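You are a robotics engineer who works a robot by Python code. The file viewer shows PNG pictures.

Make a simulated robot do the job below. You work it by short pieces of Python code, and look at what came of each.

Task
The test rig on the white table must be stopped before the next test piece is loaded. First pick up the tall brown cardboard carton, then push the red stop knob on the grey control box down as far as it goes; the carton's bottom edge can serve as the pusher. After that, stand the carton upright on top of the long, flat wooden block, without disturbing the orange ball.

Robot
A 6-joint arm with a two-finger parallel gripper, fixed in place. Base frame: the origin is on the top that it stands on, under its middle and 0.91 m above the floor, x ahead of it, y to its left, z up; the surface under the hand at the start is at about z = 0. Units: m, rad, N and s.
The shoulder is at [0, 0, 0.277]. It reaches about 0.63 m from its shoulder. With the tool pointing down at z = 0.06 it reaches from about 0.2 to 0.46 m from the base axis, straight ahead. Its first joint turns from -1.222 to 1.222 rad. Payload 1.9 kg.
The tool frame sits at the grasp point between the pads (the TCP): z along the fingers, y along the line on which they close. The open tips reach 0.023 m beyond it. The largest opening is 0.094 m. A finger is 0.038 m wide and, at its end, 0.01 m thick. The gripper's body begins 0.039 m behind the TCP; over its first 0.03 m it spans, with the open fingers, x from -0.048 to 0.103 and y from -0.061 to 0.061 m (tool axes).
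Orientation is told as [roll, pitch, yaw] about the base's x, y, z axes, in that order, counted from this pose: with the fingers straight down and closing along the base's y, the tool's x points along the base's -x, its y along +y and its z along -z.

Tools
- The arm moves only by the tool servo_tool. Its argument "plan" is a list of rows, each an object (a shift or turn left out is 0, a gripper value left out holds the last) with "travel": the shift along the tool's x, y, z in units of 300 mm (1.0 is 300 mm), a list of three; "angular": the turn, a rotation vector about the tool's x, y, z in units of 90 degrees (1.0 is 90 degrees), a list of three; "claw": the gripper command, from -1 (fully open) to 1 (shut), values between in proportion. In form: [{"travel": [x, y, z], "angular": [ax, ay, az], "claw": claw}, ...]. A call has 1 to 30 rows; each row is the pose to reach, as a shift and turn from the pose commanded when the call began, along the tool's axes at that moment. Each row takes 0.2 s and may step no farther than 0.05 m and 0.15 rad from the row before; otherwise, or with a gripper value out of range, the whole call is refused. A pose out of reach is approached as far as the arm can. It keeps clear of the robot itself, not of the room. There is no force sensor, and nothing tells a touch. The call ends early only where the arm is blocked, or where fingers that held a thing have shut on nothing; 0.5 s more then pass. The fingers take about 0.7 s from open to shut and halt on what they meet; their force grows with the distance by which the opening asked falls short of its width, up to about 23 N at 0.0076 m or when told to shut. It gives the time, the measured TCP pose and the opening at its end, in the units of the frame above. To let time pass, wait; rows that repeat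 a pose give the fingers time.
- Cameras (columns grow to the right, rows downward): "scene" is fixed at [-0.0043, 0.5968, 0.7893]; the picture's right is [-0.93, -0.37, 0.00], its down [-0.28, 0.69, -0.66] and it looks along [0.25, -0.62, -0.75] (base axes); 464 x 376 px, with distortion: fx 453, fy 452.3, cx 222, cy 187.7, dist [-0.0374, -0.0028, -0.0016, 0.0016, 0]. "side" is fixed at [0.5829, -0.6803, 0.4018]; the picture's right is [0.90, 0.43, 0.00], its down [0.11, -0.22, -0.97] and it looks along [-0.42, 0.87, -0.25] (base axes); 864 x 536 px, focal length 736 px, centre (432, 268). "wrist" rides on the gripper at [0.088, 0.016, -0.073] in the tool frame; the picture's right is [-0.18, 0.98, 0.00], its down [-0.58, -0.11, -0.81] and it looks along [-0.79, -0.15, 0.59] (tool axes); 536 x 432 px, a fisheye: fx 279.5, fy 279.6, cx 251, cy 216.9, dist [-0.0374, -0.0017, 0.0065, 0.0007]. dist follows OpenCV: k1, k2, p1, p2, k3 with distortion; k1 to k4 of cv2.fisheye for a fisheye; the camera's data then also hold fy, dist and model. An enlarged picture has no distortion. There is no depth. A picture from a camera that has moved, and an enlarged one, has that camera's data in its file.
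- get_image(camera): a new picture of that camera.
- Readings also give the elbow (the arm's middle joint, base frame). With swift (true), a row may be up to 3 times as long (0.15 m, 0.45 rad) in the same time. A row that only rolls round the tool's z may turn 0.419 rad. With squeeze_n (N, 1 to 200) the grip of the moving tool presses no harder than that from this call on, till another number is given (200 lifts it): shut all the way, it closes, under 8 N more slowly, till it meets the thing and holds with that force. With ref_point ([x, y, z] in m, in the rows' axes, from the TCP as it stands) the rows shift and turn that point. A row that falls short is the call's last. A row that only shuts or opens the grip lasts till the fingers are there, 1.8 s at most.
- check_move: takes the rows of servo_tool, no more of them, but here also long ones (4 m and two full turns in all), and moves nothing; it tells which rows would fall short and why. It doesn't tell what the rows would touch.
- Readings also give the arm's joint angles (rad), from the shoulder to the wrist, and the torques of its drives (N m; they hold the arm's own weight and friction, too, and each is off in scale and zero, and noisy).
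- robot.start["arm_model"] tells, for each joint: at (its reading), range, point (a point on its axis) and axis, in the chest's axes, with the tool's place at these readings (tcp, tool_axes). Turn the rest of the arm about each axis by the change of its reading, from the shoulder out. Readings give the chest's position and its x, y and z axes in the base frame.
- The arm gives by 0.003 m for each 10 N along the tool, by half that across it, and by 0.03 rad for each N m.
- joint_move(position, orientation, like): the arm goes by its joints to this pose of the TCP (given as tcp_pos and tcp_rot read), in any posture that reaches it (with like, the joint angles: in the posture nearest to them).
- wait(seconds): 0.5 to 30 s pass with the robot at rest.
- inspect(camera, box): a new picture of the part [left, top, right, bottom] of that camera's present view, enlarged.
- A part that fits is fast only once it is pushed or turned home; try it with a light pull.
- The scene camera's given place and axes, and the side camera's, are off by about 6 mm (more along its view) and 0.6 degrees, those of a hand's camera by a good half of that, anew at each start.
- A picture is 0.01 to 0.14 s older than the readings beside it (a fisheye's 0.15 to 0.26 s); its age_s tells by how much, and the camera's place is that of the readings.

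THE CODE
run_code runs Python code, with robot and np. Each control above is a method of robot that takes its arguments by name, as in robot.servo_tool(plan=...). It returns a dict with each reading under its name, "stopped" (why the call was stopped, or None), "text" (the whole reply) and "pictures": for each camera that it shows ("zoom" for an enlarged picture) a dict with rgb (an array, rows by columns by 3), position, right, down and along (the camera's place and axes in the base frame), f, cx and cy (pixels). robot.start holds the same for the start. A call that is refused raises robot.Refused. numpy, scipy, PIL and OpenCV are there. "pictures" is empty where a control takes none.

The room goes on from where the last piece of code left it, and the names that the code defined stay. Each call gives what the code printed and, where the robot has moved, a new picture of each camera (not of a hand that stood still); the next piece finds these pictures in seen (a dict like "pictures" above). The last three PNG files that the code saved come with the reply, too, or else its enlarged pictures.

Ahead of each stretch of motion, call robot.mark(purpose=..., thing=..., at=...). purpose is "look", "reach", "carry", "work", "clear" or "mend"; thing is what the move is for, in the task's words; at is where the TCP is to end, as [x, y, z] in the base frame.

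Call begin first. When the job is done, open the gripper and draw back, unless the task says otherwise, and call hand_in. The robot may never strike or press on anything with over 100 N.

Request:
begin()

```text
The code runs in /workdir/runs/start0.
time: 0.0
tcp_pos: [0.3049, -0.0495, 0.3549]
tcp_rot: [0.001, 0.0, 0.0]
finger_gap: 0.0942
joint angles: [0.164, 0.321, 0.0, 1.325, -0.565, 1.805, -0.73]
joint torques: [0.03, -6.04, -0.01, -3.41, 0.02, 0.08, -0.03]
elbow: [0.1015, -0.0181, 0.5141]
chest position: [0.0009, -0.0001, 0.2777]
chest axes: [[1.0, -0.0002, 0.0], [0.0002, 1.0, 0.0], [0.0, 0.0, 1.0]]
at 0 s; pictures: scene, wrist, side
```

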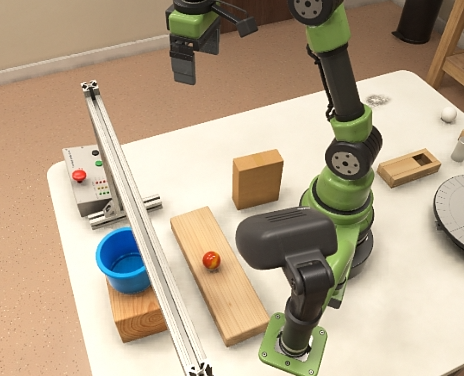

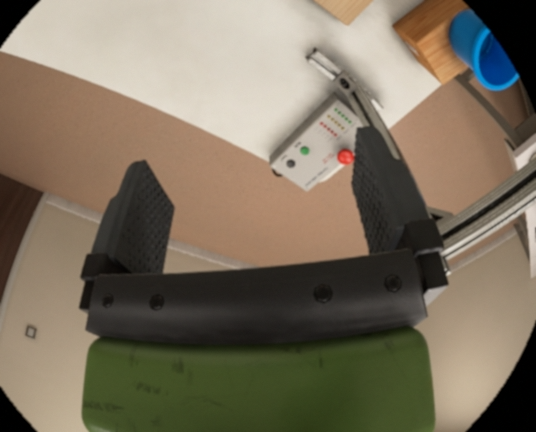

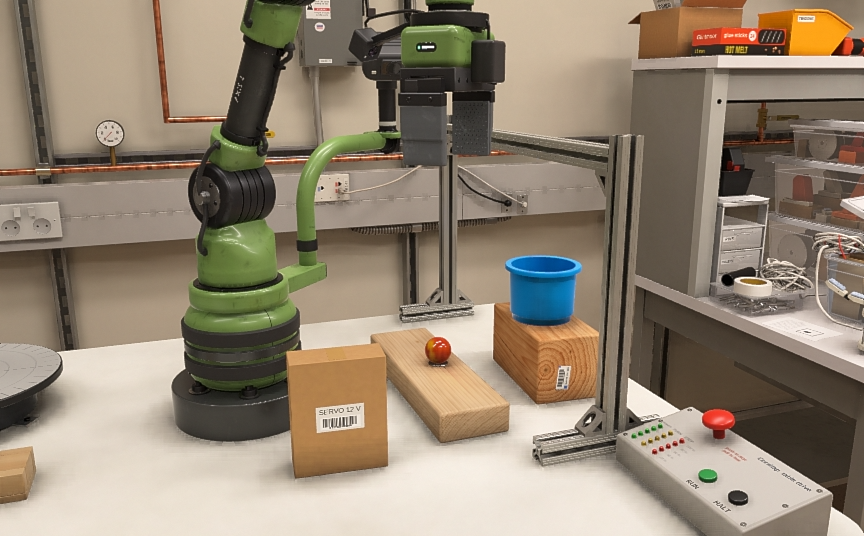

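```python
print({k:v for k,v in robot.start.items() if k not in('pictures','text')})
for k,v in robot.start['pictures'].items():
    print(k,{a:b for a,b in v.items() if a!='rgb'})
from PIL import Image
Z={}
def zoom(cam,box,name):
    r=robot.inspect(camera=cam,box=box)
    p=r['pictures']['zoom']; Z[name]=p
    Image.fromarray(p['rgb']).save(name+'.png')
    print(name,p['rgb'].shape,{a:b for a,b in p.items() if a!='rgb'})
    return p
zoom('side',[260,320,440,500],'s_carton')
zoom('side',[600,370,860,536],'s_box')
zoom('scene',[210,130,310,230],'c_carton')
```

```text
{'stopped': None, 'time': 0.0, 'tcp_pos': [0.3049, -0.0495, 0.3549], 'tcp_rot': [0.001, 0.0, 0.0], 'finger_gap': 0.0942, 'joint angles': [0.164, 0.321, 0.0, 1.325, -0.565, 1.805, -0.73], 'joint torques': [0.03, -6.04, -0.01, -3.41, 0.02, 0.08, -0.03], 'elbow': [0.1015, -0.0181, 0.5141], 'chest position': [0.0009, -0.0001, 0.2777], 'chest axes': [[1.0, -0.0002, 0.0], [0.0002, 1.0, 0.0], [0.0, 0.0, 1.0]], 'arm_model': {'at': [0.16441, 0.32184, 0.0, 1.32453, -0.56496, 1.80554, -0.72867], 'range': [[-1.18682, 1.18682], [-1.46608, 2.05949], [0.0, 0.0], [0.03491, 2.56563], [-2.86234, 2.86234], [-2.86234, 2.86234], [-3.00197, 3.00197]], 'point': [[0.0, 0.0, -0.107], [0.0, 0.0, 0.0], [0.0241, -0.004, 0.0733], [0.1032, -0.0171, 0.2367], [0.1687, -0.028, 0.2561], [0.3041, -0.0504, 0.2457], [0.3041, -0.0504, 0.1857]], 'axis': [[0.0, 0.0, -1.0], [0.1636, 0.9865, 0.0], [0.0, 0.0, 0.0], [0.1636, 0.9865, 0.0], [0.9837, -0.1631, -0.0755], [0.5771, 0.6457, -0.5], [0.0002, 0.0, -1.0]], 'slides': [False, False, False, False, False, False, False], 'tcp': [0.3041, -0.0504, 0.0787], 'tool_axes': [[-1.0, 0.0005, -0.0002], [0.0005, 1.0, 0.0], [0.0002, 0.0, -1.0]]}}
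scene {'position': array([-0.0043,  0.5968,  0.7893]), 'right': array([-0.9281, -0.3724,  0.    ]), 'down': array([-0.2786,  0.6944, -0.6635]), 'along': array([ 0.2471, -0.6158, -0.7482]), 'f': 453.0, 'cx': 222.0, 'cy': 187.7, 'fy': 452.3, 'dist': array([-0.0374, -0.0028, -0.0016,  0.0016,  0.    ]), 'model': 'radial', 'age_s': 0.077}
wrist {'position': array([ 0.2156, -0.0353,  0.4276]), 'right': array([1.84e-01, 9.83e-01, 7.00e-04]), 'down': array([ 0.5826, -0.1097,  0.8053]), 'along': array([ 0.7916, -0.1478, -0.5928]), 'f': 279.5, 'cx': 251.0, 'cy': 216.9, 'fy': 279.6, 'dist': array([-0.0374, -0.0017,  0.0065,  0.0007]), 'model': 'fisheye', 'age_s': 0.222}
side {'position': array([ 0.5829, -0.6803,  0.4018]), 'right': array([0.9007, 0.4344, 0.    ]), 'down': array([ 0.1074, -0.2227, -0.969 ]), 'along': array([-0.4209,  0.8728, -0.2472]), 'f': 736.3, 'cx': 432.0, 'cy': 268.0, 'age_s': 0.089}
s_carton (536, 864, 3) {'position': array([ 0.5829, -0.6803,  0.4018]), 'right': array([0.9007, 0.4344, 0.    ]), 'down': array([ 0.1074, -0.2227, -0.969 ]), 'along': array([-0.4209,  0.8728, -0.2472]), 'f': 2192.6, 'cx': 676.2, 'cy': -154.8, 'age_s': 0.089}
s_box (536, 864, 3) {'position': array([ 0.5829, -0.6803,  0.4018]), 'right': array([0.9007, 0.4344, 0.    ]), 'down': array([ 0.1074, -0.2227, -0.969 ]), 'along': array([-0.4209,  0.8728, -0.2472]), 'f': 2377.5, 'cx': -530.2, 'cy': -329.3, 'age_s': 0.089}
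c_carton (380, 464, 3) {'position': array([-0.0043,  0.5968,  0.7893]), 'right': array([-0.9281, -0.3724,  0.    ]), 'down': array([-0.2786,  0.6944, -0.6635]), 'along': array([ 0.2471, -0.6158, -0.7482]), 'f': 1718.2, 'cx': 87.7, 'cy': 219.0, 'age_s': 0.077}
at 0 s; pictures: s_carton.png, s_box.png, c_carton.png
```

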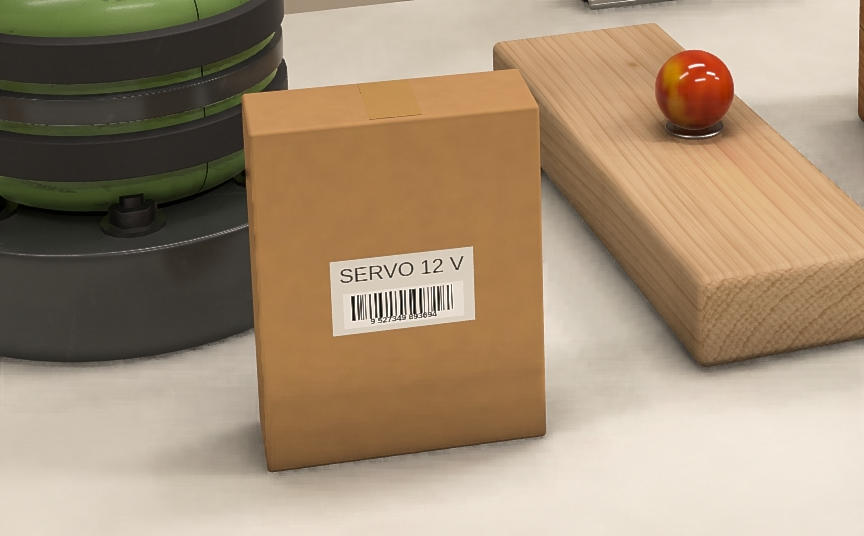

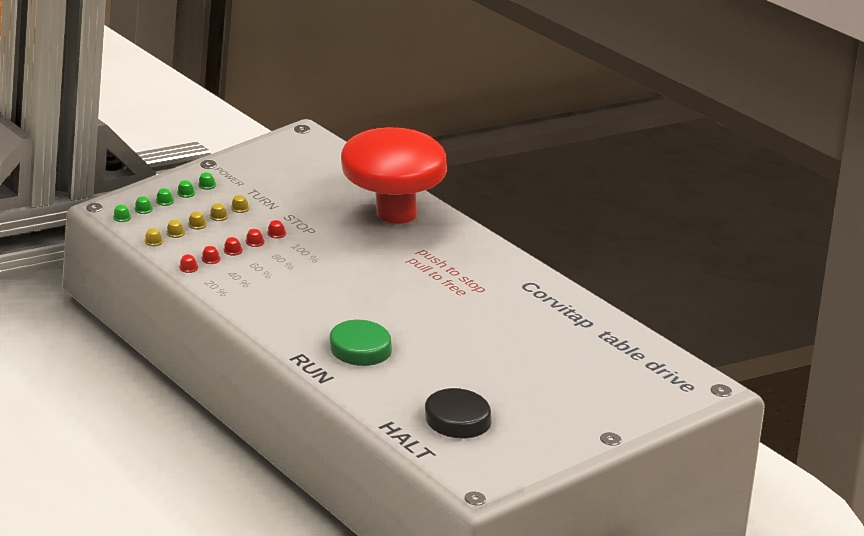

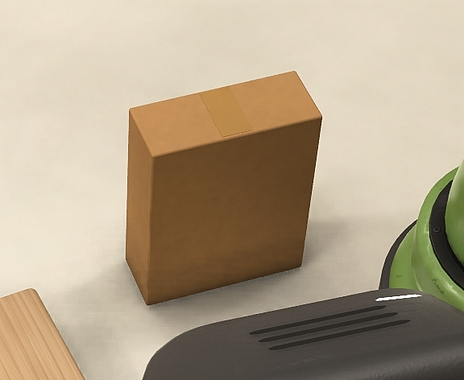

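```python
zoom('scene',[45,135,135,225],'c_box')
zoom('scene',[150,195,290,355],'c_block')
zoom('side',[360,310,540,455],'s_block')
```

```text
c_box (380, 464, 3) {'position': array([-0.0043,  0.5968,  0.7893]), 'right': array([-0.9281, -0.3724,  0.    ]), 'down': array([-0.2786,  0.6944, -0.6635]), 'along': array([ 0.2471, -0.6158, -0.7482]), 'f': 1896.5, 'cx': 787.9, 'cy': 221.9, 'age_s': 0.077}
c_block (380, 464, 3) {'position': array([-0.0043,  0.5968,  0.7893]), 'right': array([-0.9281, -0.3724,  0.    ]), 'down': array([-0.2786,  0.6944, -0.6635]), 'along': array([ 0.2471, -0.6158, -0.7482]), 'f': 1065.4, 'cx': 237.0, 'cy': -17.4, 'age_s': 0.077}
s_block (536, 864, 3) {'position': array([ 0.5829, -0.6803,  0.4018]), 'right': array([0.9007, 0.4344, 0.    ]), 'down': array([ 0.1074, -0.2227, -0.969 ]), 'along': array([-0.4209,  0.8728, -0.2472]), 'f': 2721.9, 'cx': 365.5, 'cy': -155.3, 'age_s': 0.089}
at 0 s; pictures: c_box.png, c_block.png, s_block.png
```

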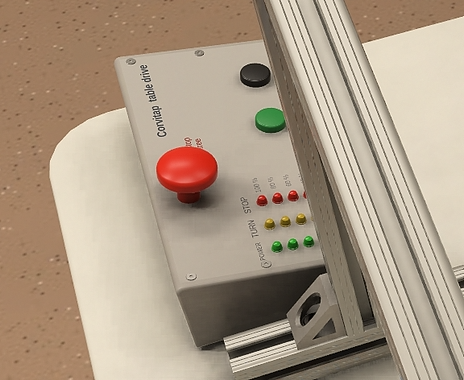

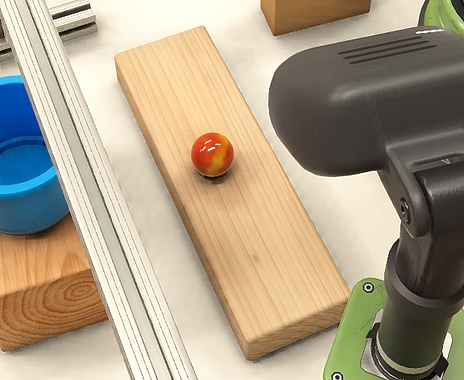

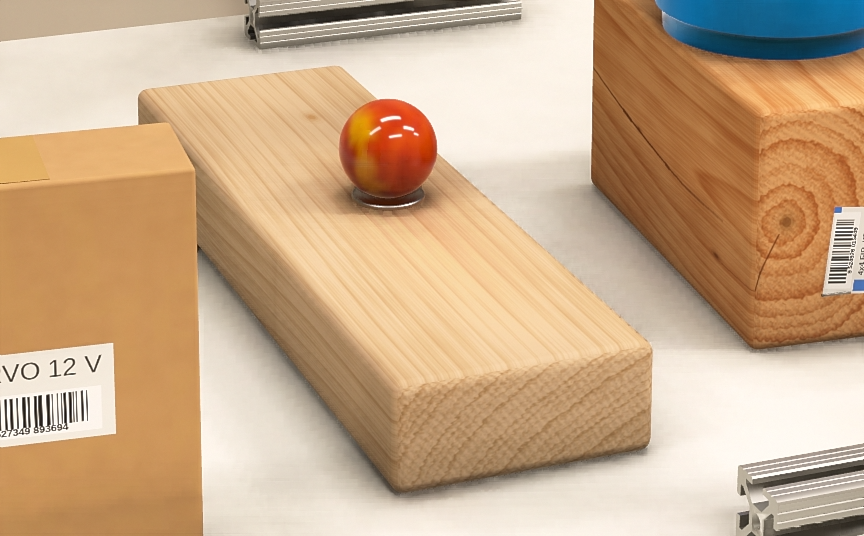

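```python
zoom('wrist',[255,80,385,200],'w_box')
zoom('scene',[50,65,180,235],'c_frame')
zoom('side',[500,110,700,480],'s_frame')
```

```text
w_box (536, 536, 3) {'position': array([ 0.2156, -0.0353,  0.4276]), 'right': array([1.84e-01, 9.83e-01, 7.00e-04]), 'down': array([ 0.5826, -0.1097,  0.8053]), 'along': array([ 0.7916, -0.1478, -0.5928]), 'f': 937.0, 'cx': -13.7, 'cy': 576.6, 'age_s': 0.222}
c_frame (380, 464, 3) {'position': array([-0.0043,  0.5968,  0.7893]), 'right': array([-0.9281, -0.3724,  0.    ]), 'down': array([-0.2786,  0.6944, -0.6635]), 'along': array([ 0.2471, -0.6158, -0.7482]), 'f': 1003.7, 'cx': 470.9, 'cy': 274.1, 'age_s': 0.077}
s_frame (536, 864, 3) {'position': array([ 0.5829, -0.6803,  0.4018]), 'right': array([0.9007, 0.4344, 0.    ]), 'down': array([ 0.1074, -0.2227, -0.969 ]), 'along': array([-0.4209,  0.8728, -0.2472]), 'f': 1066.7, 'cx': 238.2, 'cy': 228.9, 'age_s': 0.089}
at 0 s; pictures: w_box.png, c_frame.png, s_frame.png
```

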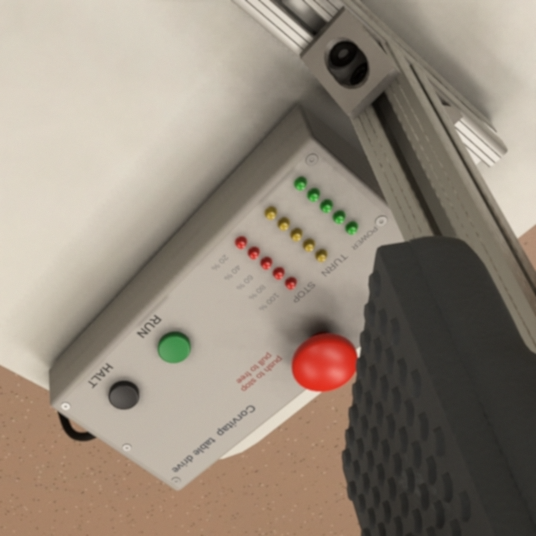

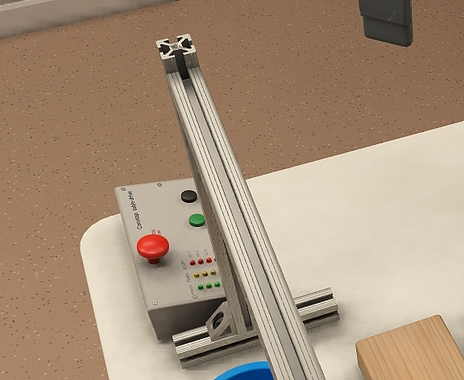

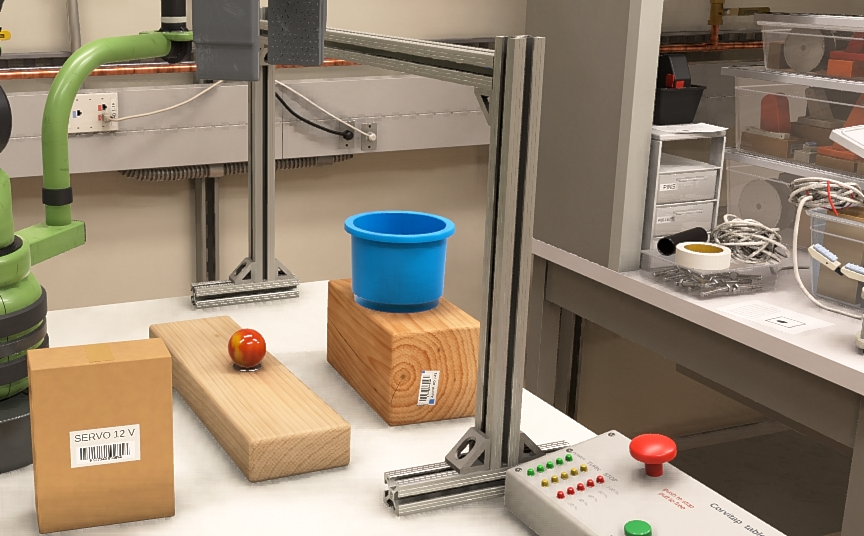

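```python
import cv2
np.set_printoptions(precision=4,suppress=True,linewidth=150)
def ray(p,uv):
    u,v=uv
    f=p['f']; fy=p.get('fy',f)
    if 'dist' in p:
        K=np.array([[f,0,p['cx']],[0,fy,p['cy']],[0,0,1]])
        pt=np.array([[[u,v]]],float)
        if p['model']=='fisheye': x,y=cv2.fisheye.undistortPoints(pt,K,np.array(p['dist'],float))[0,0]
        else: x,y=cv2.undistortPoints(pt,K,np.array(p['dist'],float))[0,0]
    else: x=(u-p['cx'])/f; y=(v-p['cy'])/fy
    d=x*np.array(p['right'])+y*np.array(p['down'])+np.array(p['along'])
    return np.array(p['position'],float),d/np.linalg.norm(d)
def proj(p,X):
    X=np.atleast_2d(X)-p['position']
    c=np.stack([X@p['right'],X@p['down'],X@p['along']],1)
    f=p['f']; fy=p.get('fy',f)
    K=np.array([[f,0,p['cx']],[0,fy,p['cy']],[0,0,1]])
    if 'dist' in p:
        if p['model']=='fisheye': return cv2.fisheye.projectPoints(c[None],np.zeros(3),np.zeros(3),K,np.array(p['dist'],float))[0][0]
        return cv2.projectPoints(c,np.zeros(3),np.zeros(3),K,np.array(p['dist'],float))[0][:,0]
    return np.stack([f*c[:,0]/c[:,2]+p['cx'],fy*c[:,1]/c[:,2]+p['cy']],1)
def onz(p,uv,z):
    o,d=ray(p,uv); return o+d*(z-o[2])/d[2]
def tri(*obs):
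    A=np.zeros((3,3));b=np.zeros(3);R=[]
    for p,uv in obs:
        if isinstance(p,str): p=Z[p]
        o,d=ray(p,uv);M=np.eye(3)-np.outer(d,d);A+=M;b+=M@o;R.append((o,M))
    X=np.linalg.solve(A,b)
    return X,[round(float(np.linalg.norm(M@(X-o))),4) for o,M in R]
print('carton top')
# side: front-left(251,137), front-right(539,108), back-right(519,69), back-left(243,94)
# scene: near-left (153,157) , near-right (322,117), far-right(296,70), far-left(129,109)
for a,b in [((251,137),(296,70)),((539,108),(129,109)),((519,69),(153,157)),((243,94),(322,117))]:
    print(tri(('s_carton',a),('c_carton',b)))
print('carton bottom side',onz(Z['s_carton'],(270,471),0),onz(Z['s_carton'],(546,435),0))
print('carton bottom scene',[onz(Z['c_carton'],uv,0) for uv in[(126,260),(148,305),(302,266)]])
print('bottom tri',tri(('s_carton',(546,435)),('c_carton',(126,260))))
print('knob',tri(('s_box',(394,158)),('c_box',(187,169)),('w_box',(325,362))))
print('green',tri(('s_box',(360,336)),('c_box',(270,118)),('w_box',(174,348))))
print('black',tri(('s_box',(458,407)),('c_box',(255,73)),('w_box',(123,395))))
print('screw',tri(('s_box',(301,128)),('c_box',(191,276))))
print('screw',tri(('s_box',(721,390)),('c_box',(131,61)),('w_box',(176,481))))
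print('screw',tri(('s_box',(610,438)),('c_box',(199,53)),('w_box',(127,448))))
print('screw',tri(('s_box',(208,163)),('c_box',(265,264)),('w_box',(381,220))))
print('screw',tri(('s_box',(94,207)),('w_box',(312,159))))
print('screw',tri(('s_box',(475,498)),('w_box',(66,407))))
print('ball',tri(('s_block',(388,148)),('c_block',(213,154))))
print('block top')
for a,b in [((401,388),(203,25)),((652,345),(114,55)),((342,66),(246,344)),((139,91),(351,298))]:
    print(tri(('s_block',a),('c_block',b)))
print('block bot',onz(Z['s_block'],(398,493),0),onz(Z['s_block'],(651,447),0),onz(Z['c_block'],(249,362),0))
print('post top',tri(('s_frame',(520,37)),('c_frame',(175,46))))
```

```text
carton top
(array([ 0.1477, -0.1072,  0.1175]), [0.0032, 0.0032])
(array([ 0.2238, -0.0411,  0.1184]), [0.003, 0.003])
(array([ 0.1985, -0.011 ,  0.1191]), [0.003, 0.003])
(array([ 0.1225, -0.0764,  0.1183]), [0.004, 0.004])
carton bottom side [ 0.1555 -0.1212  0.    ] [ 0.2304 -0.0576  0.    ]
carton bottom scene [array([ 0.2227, -0.0308,  0.    ]), array([ 0.1983, -0.0033,  0.    ]), array([ 0.1231, -0.0657,  0.    ])]
bottom tri (array([ 0.2236, -0.0405, -0.0105]), [0.0025, 0.0025])
knob (array([0.548 , 0.076 , 0.0627]), [0.0022, 0.0056, 0.0066])
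green (array([0.5476, 0.0055, 0.036 ]), [0.0025, 0.0063, 0.0074])
black (array([ 0.5759, -0.023 ,  0.0357]), [0.002, 0.0066, 0.0075])
screw (array([0.5123, 0.1313, 0.0434]), [0.0, 0.0])
screw (array([0.6409, 0.0026, 0.0449]), [0.0014, 0.007, 0.0079])
screw (array([ 0.6145, -0.0239,  0.0376]), [0.0019, 0.0072, 0.0083])
screw (array([0.4895, 0.1007, 0.0373]), [0.0034, 0.0051, 0.0067])
screw (array([0.4583, 0.0632, 0.0345]), [0.0032, 0.0032])
screw (array([ 0.5838, -0.0602,  0.0349]), [0.0039, 0.0039])
ball (array([0.1866, 0.1665, 0.0491]), [0.0026, 0.0026])
block top
(array([0.2552, 0.0292, 0.0274]), [0.0019, 0.0019])
(array([0.3154, 0.0919, 0.0282]), [0.002, 0.002])
(array([0.1055, 0.2954, 0.0285]), [0.0037, 0.0037])
(array([0.0447, 0.2318, 0.0279]), [0.0042, 0.0042])
block bot [0.2596 0.0131 0.    ] [0.3195 0.0762 0.    ] [0.1059 0.298  0.    ]
post top (array([0.4286, 0.1046, 0.3462]), [0.0002, 0.0002])
at 0 s; pictures: none, as the robot has not moved
```

```python
zoom('side',[380,70,520,175],'s_grip')
zoom('scene',[155,15,235,95],'c_grip')
zoom('side',[160,340,320,450],'s_base')
```

```text
s_grip (536, 864, 3) {'position': array([ 0.5829, -0.6803,  0.4018]), 'right': array([0.9007, 0.4344, 0.    ]), 'down': array([ 0.1074, -0.2227, -0.969 ]), 'along': array([-0.4209,  0.8728, -0.2472]), 'f': 3758.8, 'cx': 340.1, 'cy': 1010.7, 'age_s': 0.089}
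c_grip (380, 464, 3) {'position': array([-0.0043,  0.5968,  0.7893]), 'right': array([-0.9281, -0.3724,  0.    ]), 'down': array([-0.2786,  0.6944, -0.6635]), 'along': array([ 0.2471, -0.6158, -0.7482]), 'f': 2127.5, 'cx': 359.8, 'cy': 816.4, 'age_s': 0.077}
s_base (536, 864, 3) {'position': array([ 0.5829, -0.6803,  0.4018]), 'right': array([0.9007, 0.4344, 0.    ]), 'down': array([ 0.1074, -0.2227, -0.969 ]), 'along': array([-0.4209,  0.8728, -0.2472]), 'f': 3587.9, 'cx': 1367.6, 'cy': -350.8, 'age_s': 0.089}
at 0 s; pictures: s_grip.png, c_grip.png, s_base.png
```

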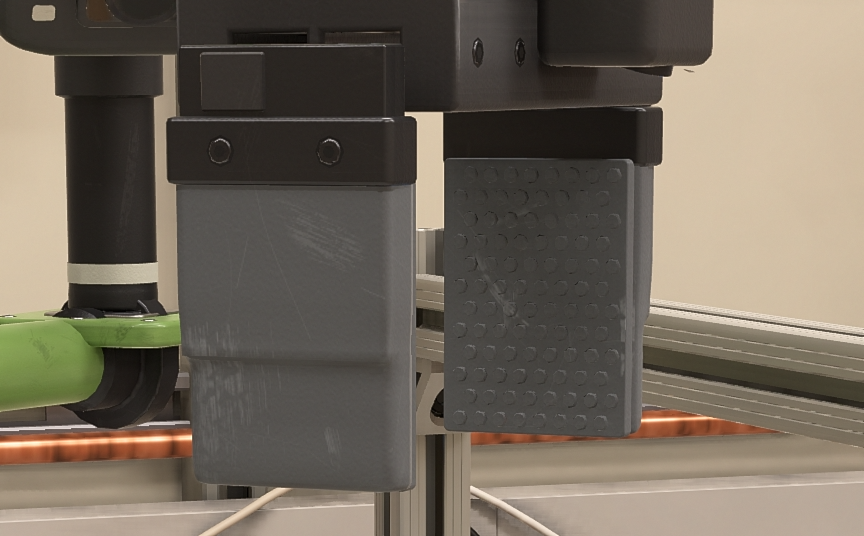

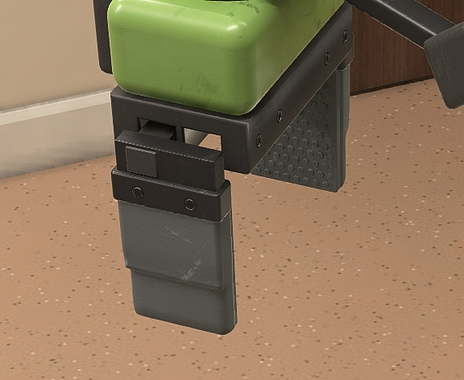

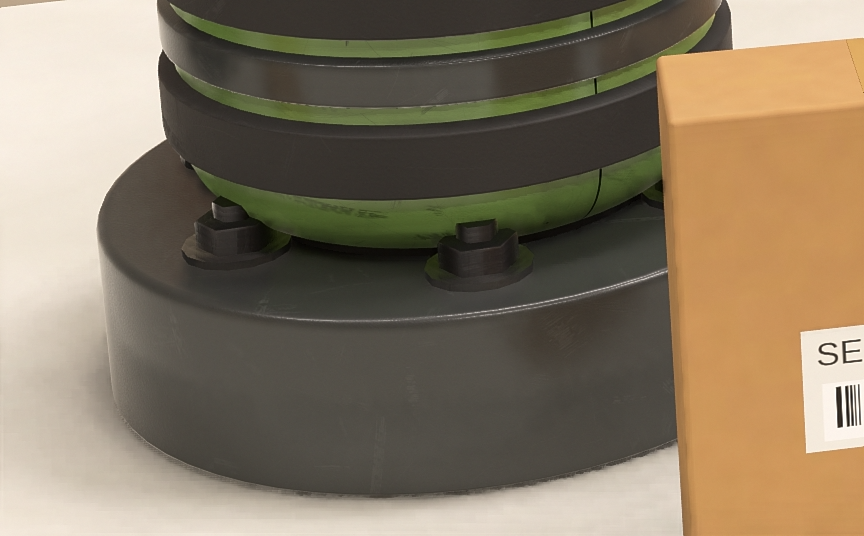

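```python
from scipy.spatial.transform import Rotation as Rot
from scipy.optimize import least_squares
Z['w0']=robot.start['pictures']['wrist']
T0=np.array(robot.start['tcp_pos'])
def tip(sx,y): return T0+np.array([sx*0.019,y,-0.023])
known=[('s_grip',(445,431),tip(-1,.0471)),('s_grip',(628,436),tip(1,.0471)),('s_grip',(196,484),tip(-1,-.0571)),('s_grip',(416,488),tip(1,-.0471)),
('c_grip',(133,314),tip(1,.0571)),('c_grip',(226,337),tip(-1,.0571)),('c_grip',(238,324),tip(-1,.0471)),('c_grip',(334,193),tip(-1,-.0471))]
for n,uv,X in known: print(n,uv,proj(Z[n],X))
for s in(-1,1):
  for y in(-.0471,.0471): print(s,y,proj(Z['w0'],tip(s,y)))
zoom('wrist',[100,130,200,230],'w_fl')
zoom('wrist',[320,105,420,205],'w_fr')
zoom('wrist',[280,0,440,110],'w_blk')
```

```text
s_grip (445, 431) [[478.2303 421.072 ]]
s_grip (628, 436) [[660.4962 429.3033]]
s_grip (196, 484) [[233.1684 473.3262]]
s_grip (416, 488) [[459.9921 478.1471]]
c_grip (133, 314) [[129.2731 283.027 ]]
c_grip (226, 337) [[223.0823 305.5759]]
c_grip (238, 324) [[234.2772 290.7242]]
c_grip (334, 193) [[331.6862 161.4966]]
-1 -0.0471 [[149.4621 153.915 ]]
-1 0.0471 [[357.0991 123.6503]]
1 -0.0471 [[178.4186 203.8748]]
1 0.0471 [[351.3109 183.1042]]
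w_fl (536, 536, 3) {'position': array([ 0.2156, -0.0353,  0.4276]), 'right': array([0.184 , 0.983 , 0.0007]), 'down': array([ 0.5826, -0.1097,  0.8053]), 'along': array([ 0.7916, -0.1478, -0.5928]), 'f': 1188.7, 'cx': 755.5, 'cy': 453.8, 'age_s': 0.222}
w_fr (536, 536, 3) {'position': array([ 0.2156, -0.0353,  0.4276]), 'right': array([0.184 , 0.983 , 0.0007]), 'down': array([ 0.5826, -0.1097,  0.8053]), 'along': array([ 0.7916, -0.1478, -0.5928]), 'f': 1054.4, 'cx': -266.7, 'cy': 556.3, 'age_s': 0.222}
w_blk (536, 536, 3) {'position': array([ 0.2156, -0.0353,  0.4276]), 'right': array([0.184 , 0.983 , 0.0007]), 'down': array([ 0.5826, -0.1097,  0.8053]), 'along': array([ 0.7916, -0.1478, -0.5928]), 'f': 497.7, 'cx': -55.0, 'cy': 707.8, 'age_s': 0.222}
at 0 s; pictures: w_fl.png, w_fr.png, w_blk.png
```

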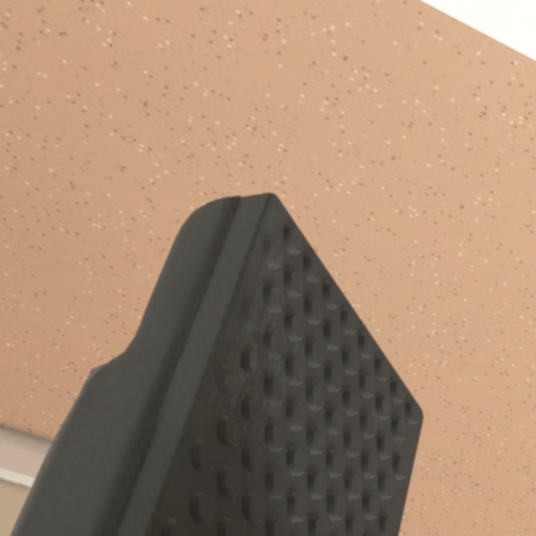

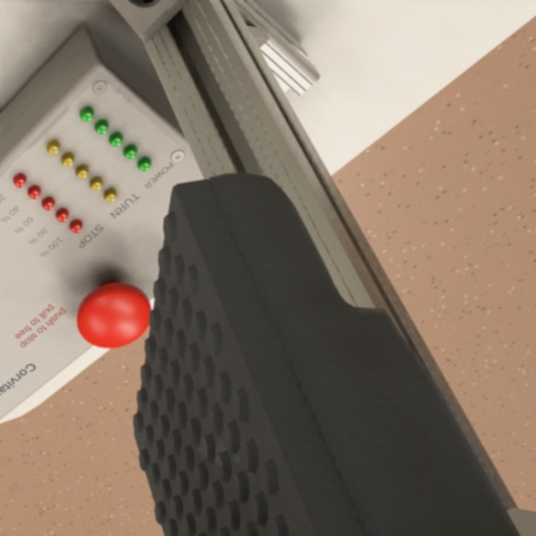

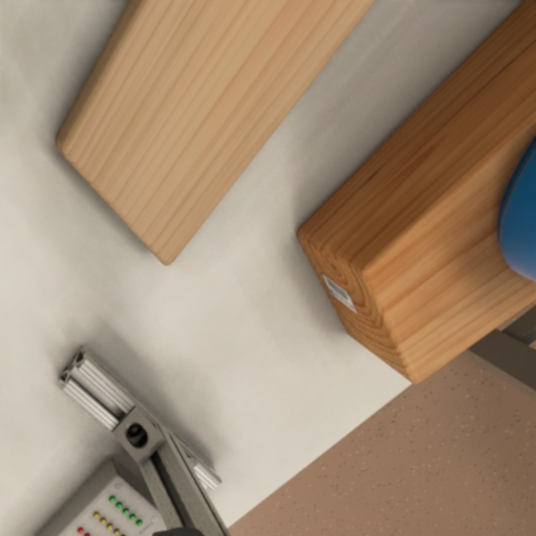

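```python
def camof(n): return {'s':0,'c':1,'w':2}[n[0]]
def corr(p,c):
    q=dict(p); B=np.stack([p['right'],p['down'],p['along']],1).astype(float)
    B2=B@Rot.from_rotvec(c[3:6]).as_matrix()
    q['position']=np.array(p['position'])+B@c[:3]
    q['right'],q['down'],q['along']=B2.T
    return q
known+= [('w_fl',(274,192),tip(-1,-.0471)),('w_fl',(425,413),tip(1,-.0471)),('w_fr',(173,184),tip(-1,.0471)),('w_fr',(135,420),tip(1,.0471))]
free={
'green':[('s_box',(360,336)),('c_box',(270,118)),('w_box',(174,348))],
'black':[('s_box',(458,407)),('c_box',(255,73)),('w_box',(123,395))],
'sc1':[('s_box',(301,128)),('c_box',(191,276))],
'sc2':[('s_box',(721,390)),('c_box',(131,61)),('w_box',(176,481))],
'sc3':[('s_box',(610,438)),('c_box',(199,53)),('w_box',(127,448))],
'sc4':[('s_box',(208,163)),('c_box',(265,264)),('w_box',(381,220))],
'sc5':[('s_box',(94,207)),('w_box',(312,159))],
'sc6':[('s_box',(475,498)),('w_box',(66,407))],
'ledg5':[('s_box',(207,180)),('c_box',(277,246)),('w_box',(352,229))],
'ledr5':[('s_box',(276,228)),('c_box',(262,200)),('w_box',(291,283))],
'knob':[('s_box',(394,160)),('c_box',(187,170)),('w_box',(325,362))],
'ball':[('s_block',(388,148)),('c_block',(213,154))],
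'post':[('s_frame',(520,37)),('c_frame',(175,46))],
}
def boxpt(b,s):
    cx,cy,a,L,W,H=b
    u=np.array([np.cos(a),np.sin(a),0]);v=np.array([-np.sin(a),np.cos(a),0])
    return np.array([cx,cy,0])+u*s[0]*L/2+v*s[1]*W/2+np.array([0,0,H*s[2]])
cart=[('s_carton',(251,137),(-1,-1,1)),('s_carton',(539,108),(1,-1,1)),('s_carton',(519,69),(1,1,1)),('s_carton',(243,94),(-1,1,1)),
('s_carton',(269,472),(-1,-1,0)),('s_carton',(547,435),(1,-1,0)),
('c_carton',(296,70),(-1,-1,1)),('c_carton',(129,109),(1,-1,1)),('c_carton',(153,157),(1,1,1)),('c_carton',(323,117),(-1,1,1)),
('c_carton',(126,260),(1,-1,0)),('c_carton',(148,306),(1,1,0)),('c_carton',(302,266),(-1,1,0))]
blk=[('s_block',(401,388),(1,-1,1)),('s_block',(654,345),(1,1,1)),('s_block',(342,64),(-1,1,1)),('s_block',(137,89),(-1,-1,1)),
('s_block',(398,495),(1,-1,0)),('s_block',(652,448),(1,1,0)),
('c_block',(204,24),(1,-1,1)),('c_block',(113,54),(1,1,1)),('c_block',(246,344),(-1,1,1)),('c_block',(249,363),(-1,1,0)),
('w_blk',(55,146),(1,-1,1)),('w_blk',(168,268),(1,1,1))]
names=list(free)
def unpack(x): return x[:18].reshape(3,6),x[18:24],x[24:30],x[30:].reshape(-1,3)
def res(x):
    C,cb,bb,P=unpack(x);r=[]
    def e(n,uv,X,sig):
        p=corr(Z[n],C[camof(n)]);o,d=ray(p,uv);w=X-o
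        r.extend((w-d*(w@d))/sig)
    for n,uv,X in known: e(n,uv,X,0.0012 if n[0]!='w' else 0.0007)
    for n,uv,s in cart: e(n,uv,boxpt(cb,s),0.0008)
    for n,uv,s in blk: e(n,uv,boxpt(bb,s),0.0012)
    for i,k in enumerate(names):
        for n,uv in free[k]: e(n,uv,P[i],0.0007)
    for i in range(3):
        k=0.6 if i==2 else 1
        r.extend(C[i]/(k*np.array([.004,.004,.007,.007,.007,.007])))
    return np.array(r)
x0=np.r_[np.zeros(18),[.173,-.059,.71,.1,.04,.125],[.18,.16,-.77,.29,.087,.035],np.concatenate([tri(*free[k])[0] for k in names])]
sol=least_squares(res,x0)
C,cb,bb,P=unpack(sol.x)
cov=np.linalg.inv(sol.jac.T@sol.jac);sd=np.sqrt(np.diag(cov))
print(2*sol.cost,len(sol.fun));print(C);print('carton',cb,sd[18:24]);print('block',bb,sd[24:30])
for i,k in enumerate(names): print(k,P[i],sd[30+3*i:33+3*i])
print(np.round(np.linalg.norm(sol.fun[:-18].reshape(-1,3),axis=1),1))
```

```text
39.997907187025234 231
[[ 0.0056 -0.0021  0.0018  0.0003  0.0006  0.0037]
 [ 0.0025 -0.0035  0.0036  0.0108 -0.0044 -0.0024]
 [ 0.0017 -0.0017  0.0021  0.0016 -0.0061  0.0055]]
carton [ 0.1817 -0.0666  0.7056  0.0993  0.0392  0.1263] [0.0009 0.0012 0.007  0.0005 0.0008 0.0005]
block [ 0.1875  0.1521 -0.7685  0.2939  0.088   0.0362] [0.0011 0.0012 0.0039 0.0014 0.0008 0.0008]
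green [0.5494 0.0008 0.042 ] [0.001  0.0012 0.001 ]
black [ 0.5777 -0.0276  0.0417] [0.001  0.0013 0.001 ]
sc1 [0.5178 0.1213 0.0506] [0.001  0.0014 0.001 ]
sc2 [ 0.6425 -0.0025  0.0504] [0.0011 0.0014 0.0011]
sc3 [ 0.6162 -0.0287  0.0434] [0.0011 0.0013 0.0011]
sc4 [0.4917 0.0952 0.0435] [0.001  0.0012 0.001 ]
sc5 [0.4605 0.0639 0.0351] [0.001  0.0013 0.0011]
sc6 [ 0.5853 -0.0599  0.0351] [0.0011 0.0014 0.0012]
ledg5 [0.4933 0.0824 0.0436] [0.0009 0.0012 0.0009]
ledr5 [0.5185 0.0571 0.0435] [0.001  0.0012 0.001 ]
knob [0.5502 0.0708 0.0675] [0.001  0.0012 0.001 ]
ball [0.1942 0.1574 0.0562] [0.0011 0.0014 0.0009]
post [0.4371 0.0921 0.3487] [0.001  0.0017 0.0009]
[0.1 0.5 0.3 1.  0.1 0.1 0.5 0.7 1.2 0.6 1.2 2.2 0.7 0.5 0.3 0.5 0.3 0.5 0.5 0.2 0.3 0.3 1.  0.3 0.3 1.2 0.5 0.2 0.2 0.6 0.7 0.4 0.3 1.  1.2 1.8 0.3
 0.2 0.3 0.5 0.6 0.4 1.  0.2 0.2 0.2 0.4 0.4 0.2 0.3 0.5 0.3 0.5 0.3 0.4 0.4 0.6 0.6 0.3 0.4 0.6 0.1 0.1 0.2 0.4 0.3 0.3 0.2 0.2 0.4 0.4]
at 0 s; pictures: none, as the robot has not moved
```

```python
AM=robot.start['arm_model'];CH=np.array(robot.start['chest position'])
q0=np.array(AM['at']);AX=np.array(AM['axis']);PT=np.array(AM['point']);RG=np.array(AM['range'])
RB=np.diag([-1.,1,-1])
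def Rof(rpy): return Rot.from_euler('xyz',rpy).as_matrix()@RB
def rpyof(R): return Rot.from_matrix(R@RB).as_euler('xyz')
def fk(q,all=False):
    R=np.eye(3);t=np.zeros(3);pts=[]
    for i in range(7):
        pts.append(R@PT[i]+t+CH)
        if i==2: continue
        a=AX[i]/np.linalg.norm(AX[i]);Ri=Rot.from_rotvec(a*(q[i]-q0[i])).as_matrix()
        t=t+R@(PT[i]-Ri@PT[i]);R=R@Ri
    p=R@np.array(AM['tcp'])+t+CH;Rt=R@np.array(AM['tool_axes']).T
    return (p,Rt,np.array(pts)) if all else (p,Rt)
IDX=[0,1,3,4,5,6]
def ik(p,R,qs):
    def f(x):
        q=np.zeros(7);q[IDX]=x;pp,RR=fk(q)
        return np.r_[pp-p,0.2*Rot.from_matrix(RR@R.T).as_rotvec()]
    s=least_squares(f,np.clip(np.array(qs)[IDX],RG[IDX,0]+1e-4,RG[IDX,1]-1e-4),bounds=(RG[IDX,0],RG[IDX,1]))
    q=np.zeros(7);q[IDX]=s.x
    return q,np.linalg.norm(s.fun)
def row(p0,R0,p,R,claw=None):
    d={'travel':(R0.T@(p-p0)/0.3).tolist(),'angular':(Rot.from_matrix(R0.T@R).as_rotvec()/(np.pi/2)).tolist()}
    if claw is not None: d['claw']=float(claw)
    return d
def Ryt(yaw,tilt=0): return Rof([0,-tilt,yaw])
R0=Rof(robot.start['tcp_rot'])
uc=np.array([np.cos(cb[2]),np.sin(cb[2]),0])
for off in(0,0.005,0.01,0.015):
  for z in (0.091,0.11,0.16):
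    pg=np.array([cb[0],cb[1],z])+off*uc
    print(off,z,ik(pg,Ryt(cb[2]),q0))
print(robot.check_move(plan=[row(T0,R0,np.array([cb[0],cb[1],z]),Ryt(cb[2])) for z in(0.2,0.16,0.13,0.11,0.091)])['text'])
PP=dict(zip(names,P))
S=np.array([PP['sc%d'%i] for i in range(1,7)]);nk=np.linalg.svd(S-S.mean(0))[2][2];nk*=np.sign(nk[2])
print('panel normal',nk,np.degrees(np.arccos(nk[2])),'knob above panel',(PP['knob']-S.mean(0))@nk)
zoom('side',[680,395,760,455],'s_knob');zoom('scene',[62,160,98,192],'c_knob');zoom('side',[150,0,520,330],'s_arm')
```

```text
0 0.091 (array([ 0.3524,  0.6863,  0.    ,  2.5236,  0.0198, -0.0789, -1.0383]), np.float64(3.123112521906621e-09))
0 0.11 (array([ 0.3524,  0.5872,  0.    ,  2.5286, -0.0079,  0.0298, -1.0649]), np.float64(1.216409589004743e-07))
0 0.16 (array([ 0.3524,  0.3382,  0.    ,  2.4977, -0.0892,  0.3535, -1.1469]), np.float64(8.998498264840846e-07))
0.005 0.091 (array([ 0.3301,  0.687 ,  0.    ,  2.5112,  0.0165, -0.0655, -1.0193]), np.float64(2.2780959334973272e-10))
0.005 0.11 (array([ 0.3301,  0.5892,  0.    ,  2.5162, -0.0108,  0.0419, -1.0457]), np.float64(3.968296575156533e-09))
0.005 0.16 (array([ 0.3301,  0.3435,  0.    ,  2.4856, -0.0912,  0.3614, -1.1266]), np.float64(1.8210499206156722e-07))
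0.01 0.091 (array([ 0.3083,  0.6879,  0.    ,  2.4984,  0.0131, -0.0517, -1.0011]), np.float64(1.8509804231872835e-11))
0.01 0.11 (array([ 0.3083,  0.5913,  0.    ,  2.5032, -0.0138,  0.0543, -1.0272]), np.float64(9.905893140977504e-11))
0.01 0.16 (array([ 0.3084,  0.349 ,  0.    ,  2.473 , -0.0933,  0.3696, -1.107 ]), np.float64(3.262645220693548e-08))
0.015 0.091 (array([ 0.2872,  0.689 ,  0.    ,  2.485 ,  0.0096, -0.0375, -0.9835]), np.float64(3.268066794885962e-08))
0.015 0.11 (array([ 0.2872,  0.5937,  0.    ,  2.4898, -0.017 ,  0.0671, -1.0092]), np.float64(1.4599096544527064e-07))
0.015 0.16 (array([ 0.2872,  0.3547,  0.    ,  2.46  , -0.0955,  0.3781, -1.088 ]), np.float64(5.175474583236439e-09))
every row is in reach
panel normal [-0.1308 -0.1328  0.9825] 10.74507766702739 knob above panel 0.0191420794414252
s_knob (536, 864, 3) {'position': array([ 0.5829, -0.6803,  0.4018]), 'right': array([0.9007, 0.4344, 0.    ]), 'down': array([ 0.1074, -0.2227, -0.969 ]), 'along': array([-0.4209,  0.8728, -0.2472]), 'f': 6577.8, 'cx': -2140.8, 'cy': -1134.5, 'age_s': 0.089}
c_knob (380, 464, 3) {'position': array([-0.0043,  0.5968,  0.7893]), 'right': array([-0.9281, -0.3724,  0.    ]), 'down': array([-0.2786,  0.6944, -0.6635]), 'along': array([ 0.2471, -0.6158, -0.7482]), 'f': 5338.7, 'cx': 1914.4, 'cy': 328.2, 'age_s': 0.077}
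s_arm (536, 864, 3) {'position': array([ 0.5829, -0.6803,  0.4018]), 'right': array([0.9007, 0.4344, 0.    ]), 'down': array([ 0.1074, -0.2227, -0.969 ]), 'along': array([-0.4209,  0.8728, -0.2472]), 'f': 1196.0, 'cx': 589.6, 'cy': 435.3, 'age_s': 0.089}
at 0 s; pictures: scene, wrist, side, s_knob.png, c_knob.png, s_arm.png
```

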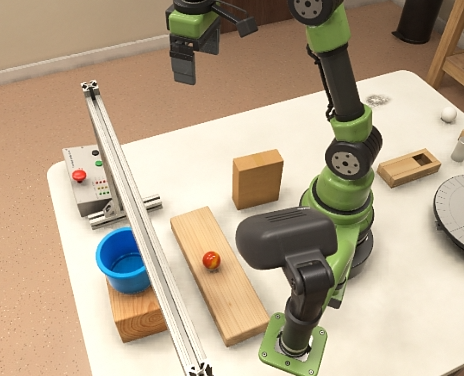

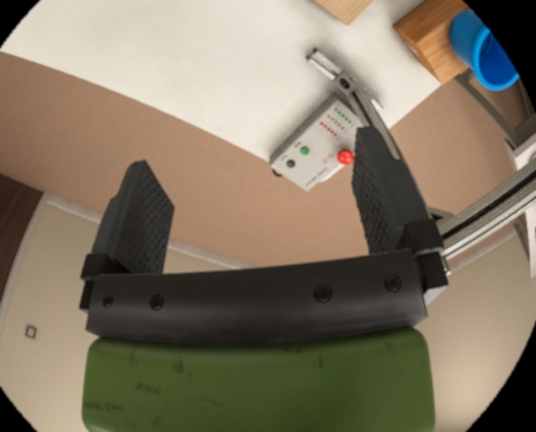

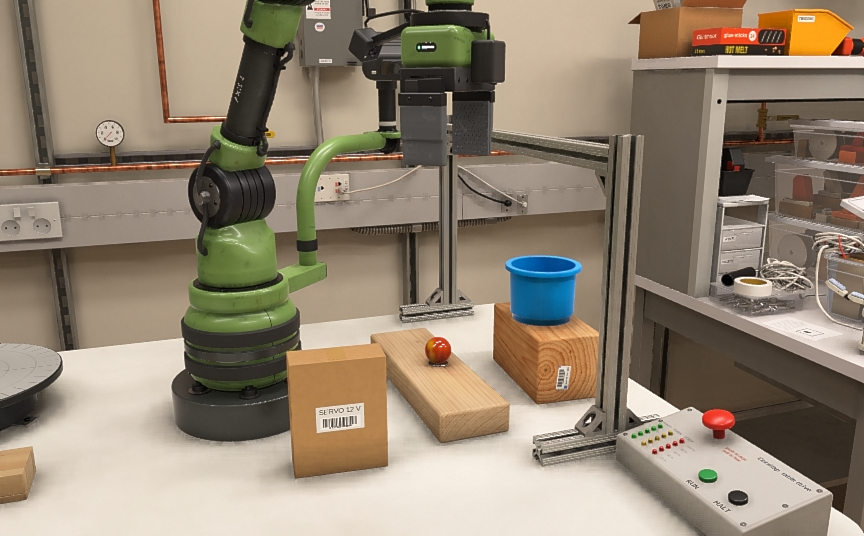

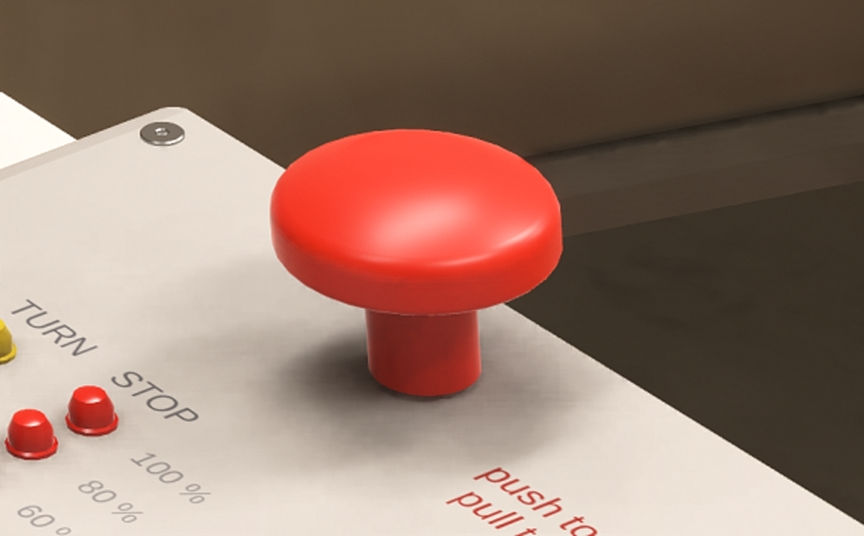

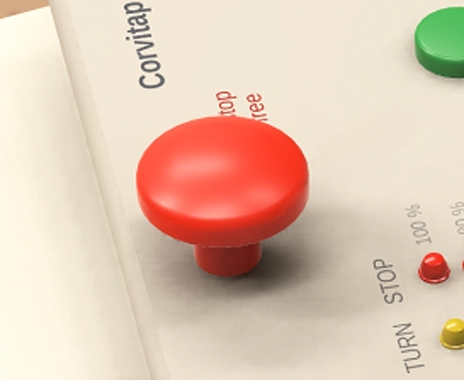

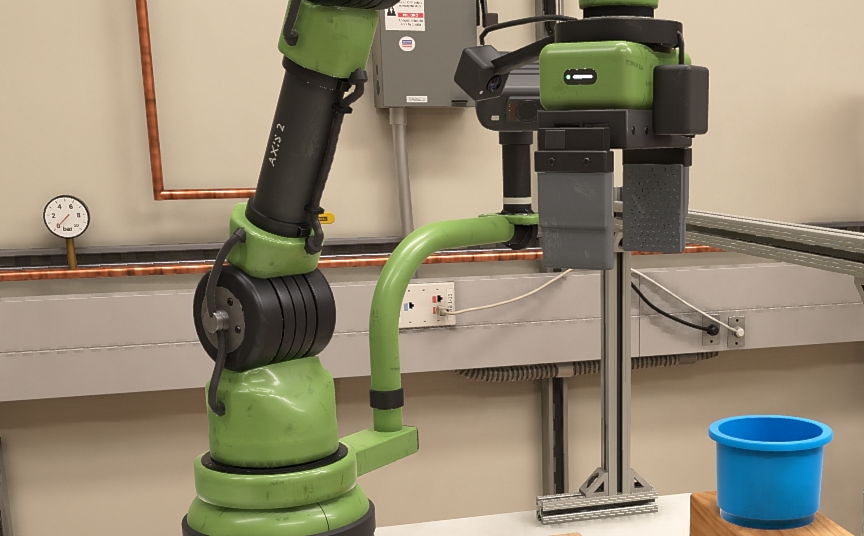

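```python
def cz(n): return corr(Z[n],C[camof(n)])
for a,b in[((425,368),(228,253)),((418,240),(223,188)),((416,205),(222,172))]:
    X,e=tri((cz('s_knob'),a),(cz('c_knob'),b));print(X,e,(X-S.mean(0))@nk)
from PIL import ImageDraw
def overlay(n,polys,out=None,cam=None):
    p=cz(n);im=Image.fromarray(Z[n]['rgb']).copy();d=ImageDraw.Draw(im)
    for poly in polys:
        uv=proj(p,np.array(poly,float))
        if len(uv)==1: d.ellipse([uv[0,0]-2,uv[0,1]-2,uv[0,0]+2,uv[0,1]+2],outline=(0,0,255))
        else: d.line([tuple(x) for x in uv],fill=(0,255,255),width=1)
    im.save(out or 'ov_'+n+'.png')
e1=np.cross([0,0,1],nk);e1/=np.linalg.norm(e1);e2=np.cross(nk,e1)
def circ(c,r): return [c+r*(np.cos(t)*e1+np.sin(t)*e2) for t in np.linspace(0,2*np.pi,50)]
KB=tri((cz('s_knob'),(425,368)),(cz('c_knob'),(228,253)))[0]
pol=[circ(KB,.006),circ(KB+nk*.0165,.0155),circ(KB+nk*.021,.0155),[KB+nk*.024]]
overlay('s_knob',pol);overlay('c_knob',pol);overlay('w_box',pol)
KT=KB+nk*.024;print('knob top',KT)
post=PP['post']
for yaw in(40,45,50,55,60):
  for th in(36,40,44,48):
    R=Ryt(np.radians(yaw),np.radians(th));ref=np.array([.0497,0,.092])
    p=KT-nk*0.016-R@ref
    q,e=ik(p,R,q0);_,_,pts=fk(q,True)
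    # horizontal distance of forearm and tool axis from post axis
    def dseg(a,b):
        a=a[:2];b=b[:2];t=np.clip((post[:2]-a)@(b-a)/((b-a)@(b-a)),0,1);return np.linalg.norm(a+t*(b-a)-post[:2])
    print(yaw,th,p,q,round(e,4),'wrist',pts[5],round(dseg(pts[3],pts[5]),3),round(dseg(pts[5],p),3))
```

```text
[0.5529 0.0725 0.0488] [0.0, 0.0] 0.00015479563868515077
[0.5509 0.0703 0.0653] [0.0, 0.0] 0.016962924512784663
[0.5502 0.07   0.0696] [0.0001, 0.0001] 0.021332000998502295
knob top [0.5498 0.0693 0.0724]
40 36 [0.5412 0.0625 0.1603] [ 0.0008  1.4394  0.      0.2142  0.1275  1.2007 -1.1753] 0.0023 wrist [ 0.4632 -0.0004  0.2949] 0.092 0.088
40 40 [0.5357 0.0579 0.1591] [ 0.0245  1.2735  0.      0.6291  0.4007  0.9183 -1.3225] 0.0 wrist [ 0.4535 -0.0111  0.287 ] 0.103 0.09
40 44 [0.5303 0.0533 0.1573] [ 0.0481  1.206   0.      0.8319  0.6472  0.7872 -1.5192] 0.0 wrist [ 0.4415 -0.0213  0.2775] 0.113 0.09
40 48 [0.525  0.0488 0.1551] [ 0.0718  1.1698  0.      0.9725  0.8955  0.7264 -1.7549] 0.0 wrist [ 0.4299 -0.0309  0.2669] 0.123 0.09
45 36 [0.5421 0.0616 0.1603] [ 0.015   1.4418  0.      0.2143  0.1606  1.2355 -1.2921] 0.0076 wrist [ 0.4632 -0.007   0.2937] 0.099 0.092
45 40 [0.537  0.0565 0.1591] [ 0.042   1.375   0.      0.3987  0.3179  1.1145 -1.3896] 0.0 wrist [ 0.4611 -0.0194  0.287 ] 0.11 0.096
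45 44 [0.532  0.0515 0.1573] [ 0.0678  1.2703  0.      0.6845  0.5639  0.9388 -1.5691] 0.0 wrist [ 0.45   -0.0305  0.2775] 0.121 0.096
45 48 [0.527  0.0466 0.1551] [ 0.0935  1.2263  0.      0.8406  0.7783  0.8667 -1.766 ] 0.0 wrist [ 0.4393 -0.0412  0.2669] 0.132 0.096
50 36 [0.543  0.0608 0.1603] [ 0.0275  1.444   0.      0.2142  0.1858  1.272  -1.4031] 0.0133 wrist [ 0.4631 -0.0128  0.2927] 0.104 0.095
50 40 [0.5383 0.0553 0.1591] [ 0.0562  1.4585  0.      0.2142  0.2684  1.2661 -1.4669] 0.0053 wrist [ 0.4627 -0.026   0.286 ] 0.116 0.099
50 44 [0.5338 0.0498 0.1573] [ 0.0848  1.3818  0.      0.4302  0.4438  1.1445 -1.5933] 0.0 wrist [ 0.4592 -0.039   0.2775] 0.129 0.101
50 48 [0.5293 0.0445 0.1551] [ 0.1121  1.3067  0.      0.655   0.6532  1.0318 -1.7705] 0.0 wrist [ 0.4495 -0.0506  0.2669] 0.14 0.101
55 36 [0.5439 0.06   0.1603] [ 0.0383  1.4458  0.      0.2142  0.2039  1.3096 -1.5089] 0.0195 wrist [ 0.463  -0.0177  0.2919] 0.109 0.097
55 40 [0.5398 0.0541 0.1591] [ 0.0679  1.4607  0.      0.2143  0.2849  1.308  -1.5717] 0.0126 wrist [ 0.4624 -0.0314  0.285 ] 0.121 0.102
55 44 [0.5357 0.0483 0.1573] [ 0.0977  1.4788  0.      0.2143  0.3679  1.3098 -1.6399] 0.0063 wrist [ 0.4613 -0.0452  0.2766] 0.134 0.104
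55 48 [0.5317 0.0426 0.1551] [ 0.1274  1.5     0.      0.2143  0.4525  1.3152 -1.7132] 0.0007 wrist [ 0.4597 -0.0588  0.2668] 0.147 0.106
60 36 [0.5449 0.0594 0.1603] [ 0.0474  1.4473  0.      0.2142  0.2154  1.3476 -1.6099] 0.026 wrist [ 0.4628 -0.022   0.2912] 0.113 0.099
60 40 [0.5413 0.0532 0.1591] [ 0.0777  1.4625  0.      0.2142  0.2942  1.35   -1.6708] 0.0202 wrist [ 0.4621 -0.0359  0.2842] 0.126 0.104
60 44 [0.5378 0.047  0.1573] [ 0.1078  1.4806  0.      0.2143  0.3738  1.3555 -1.7357] 0.0151 wrist [ 0.4608 -0.0498  0.2758] 0.138 0.107
60 48 [0.5343 0.041  0.1551] [ 0.1374  1.5017  0.      0.2143  0.4538  1.3642 -1.8042] 0.0106 wrist [ 0.459  -0.0634  0.2661] 0.151 0.109
at 0 s; pictures: ov_s_knob.png, ov_c_knob.png, ov_w_box.png
```

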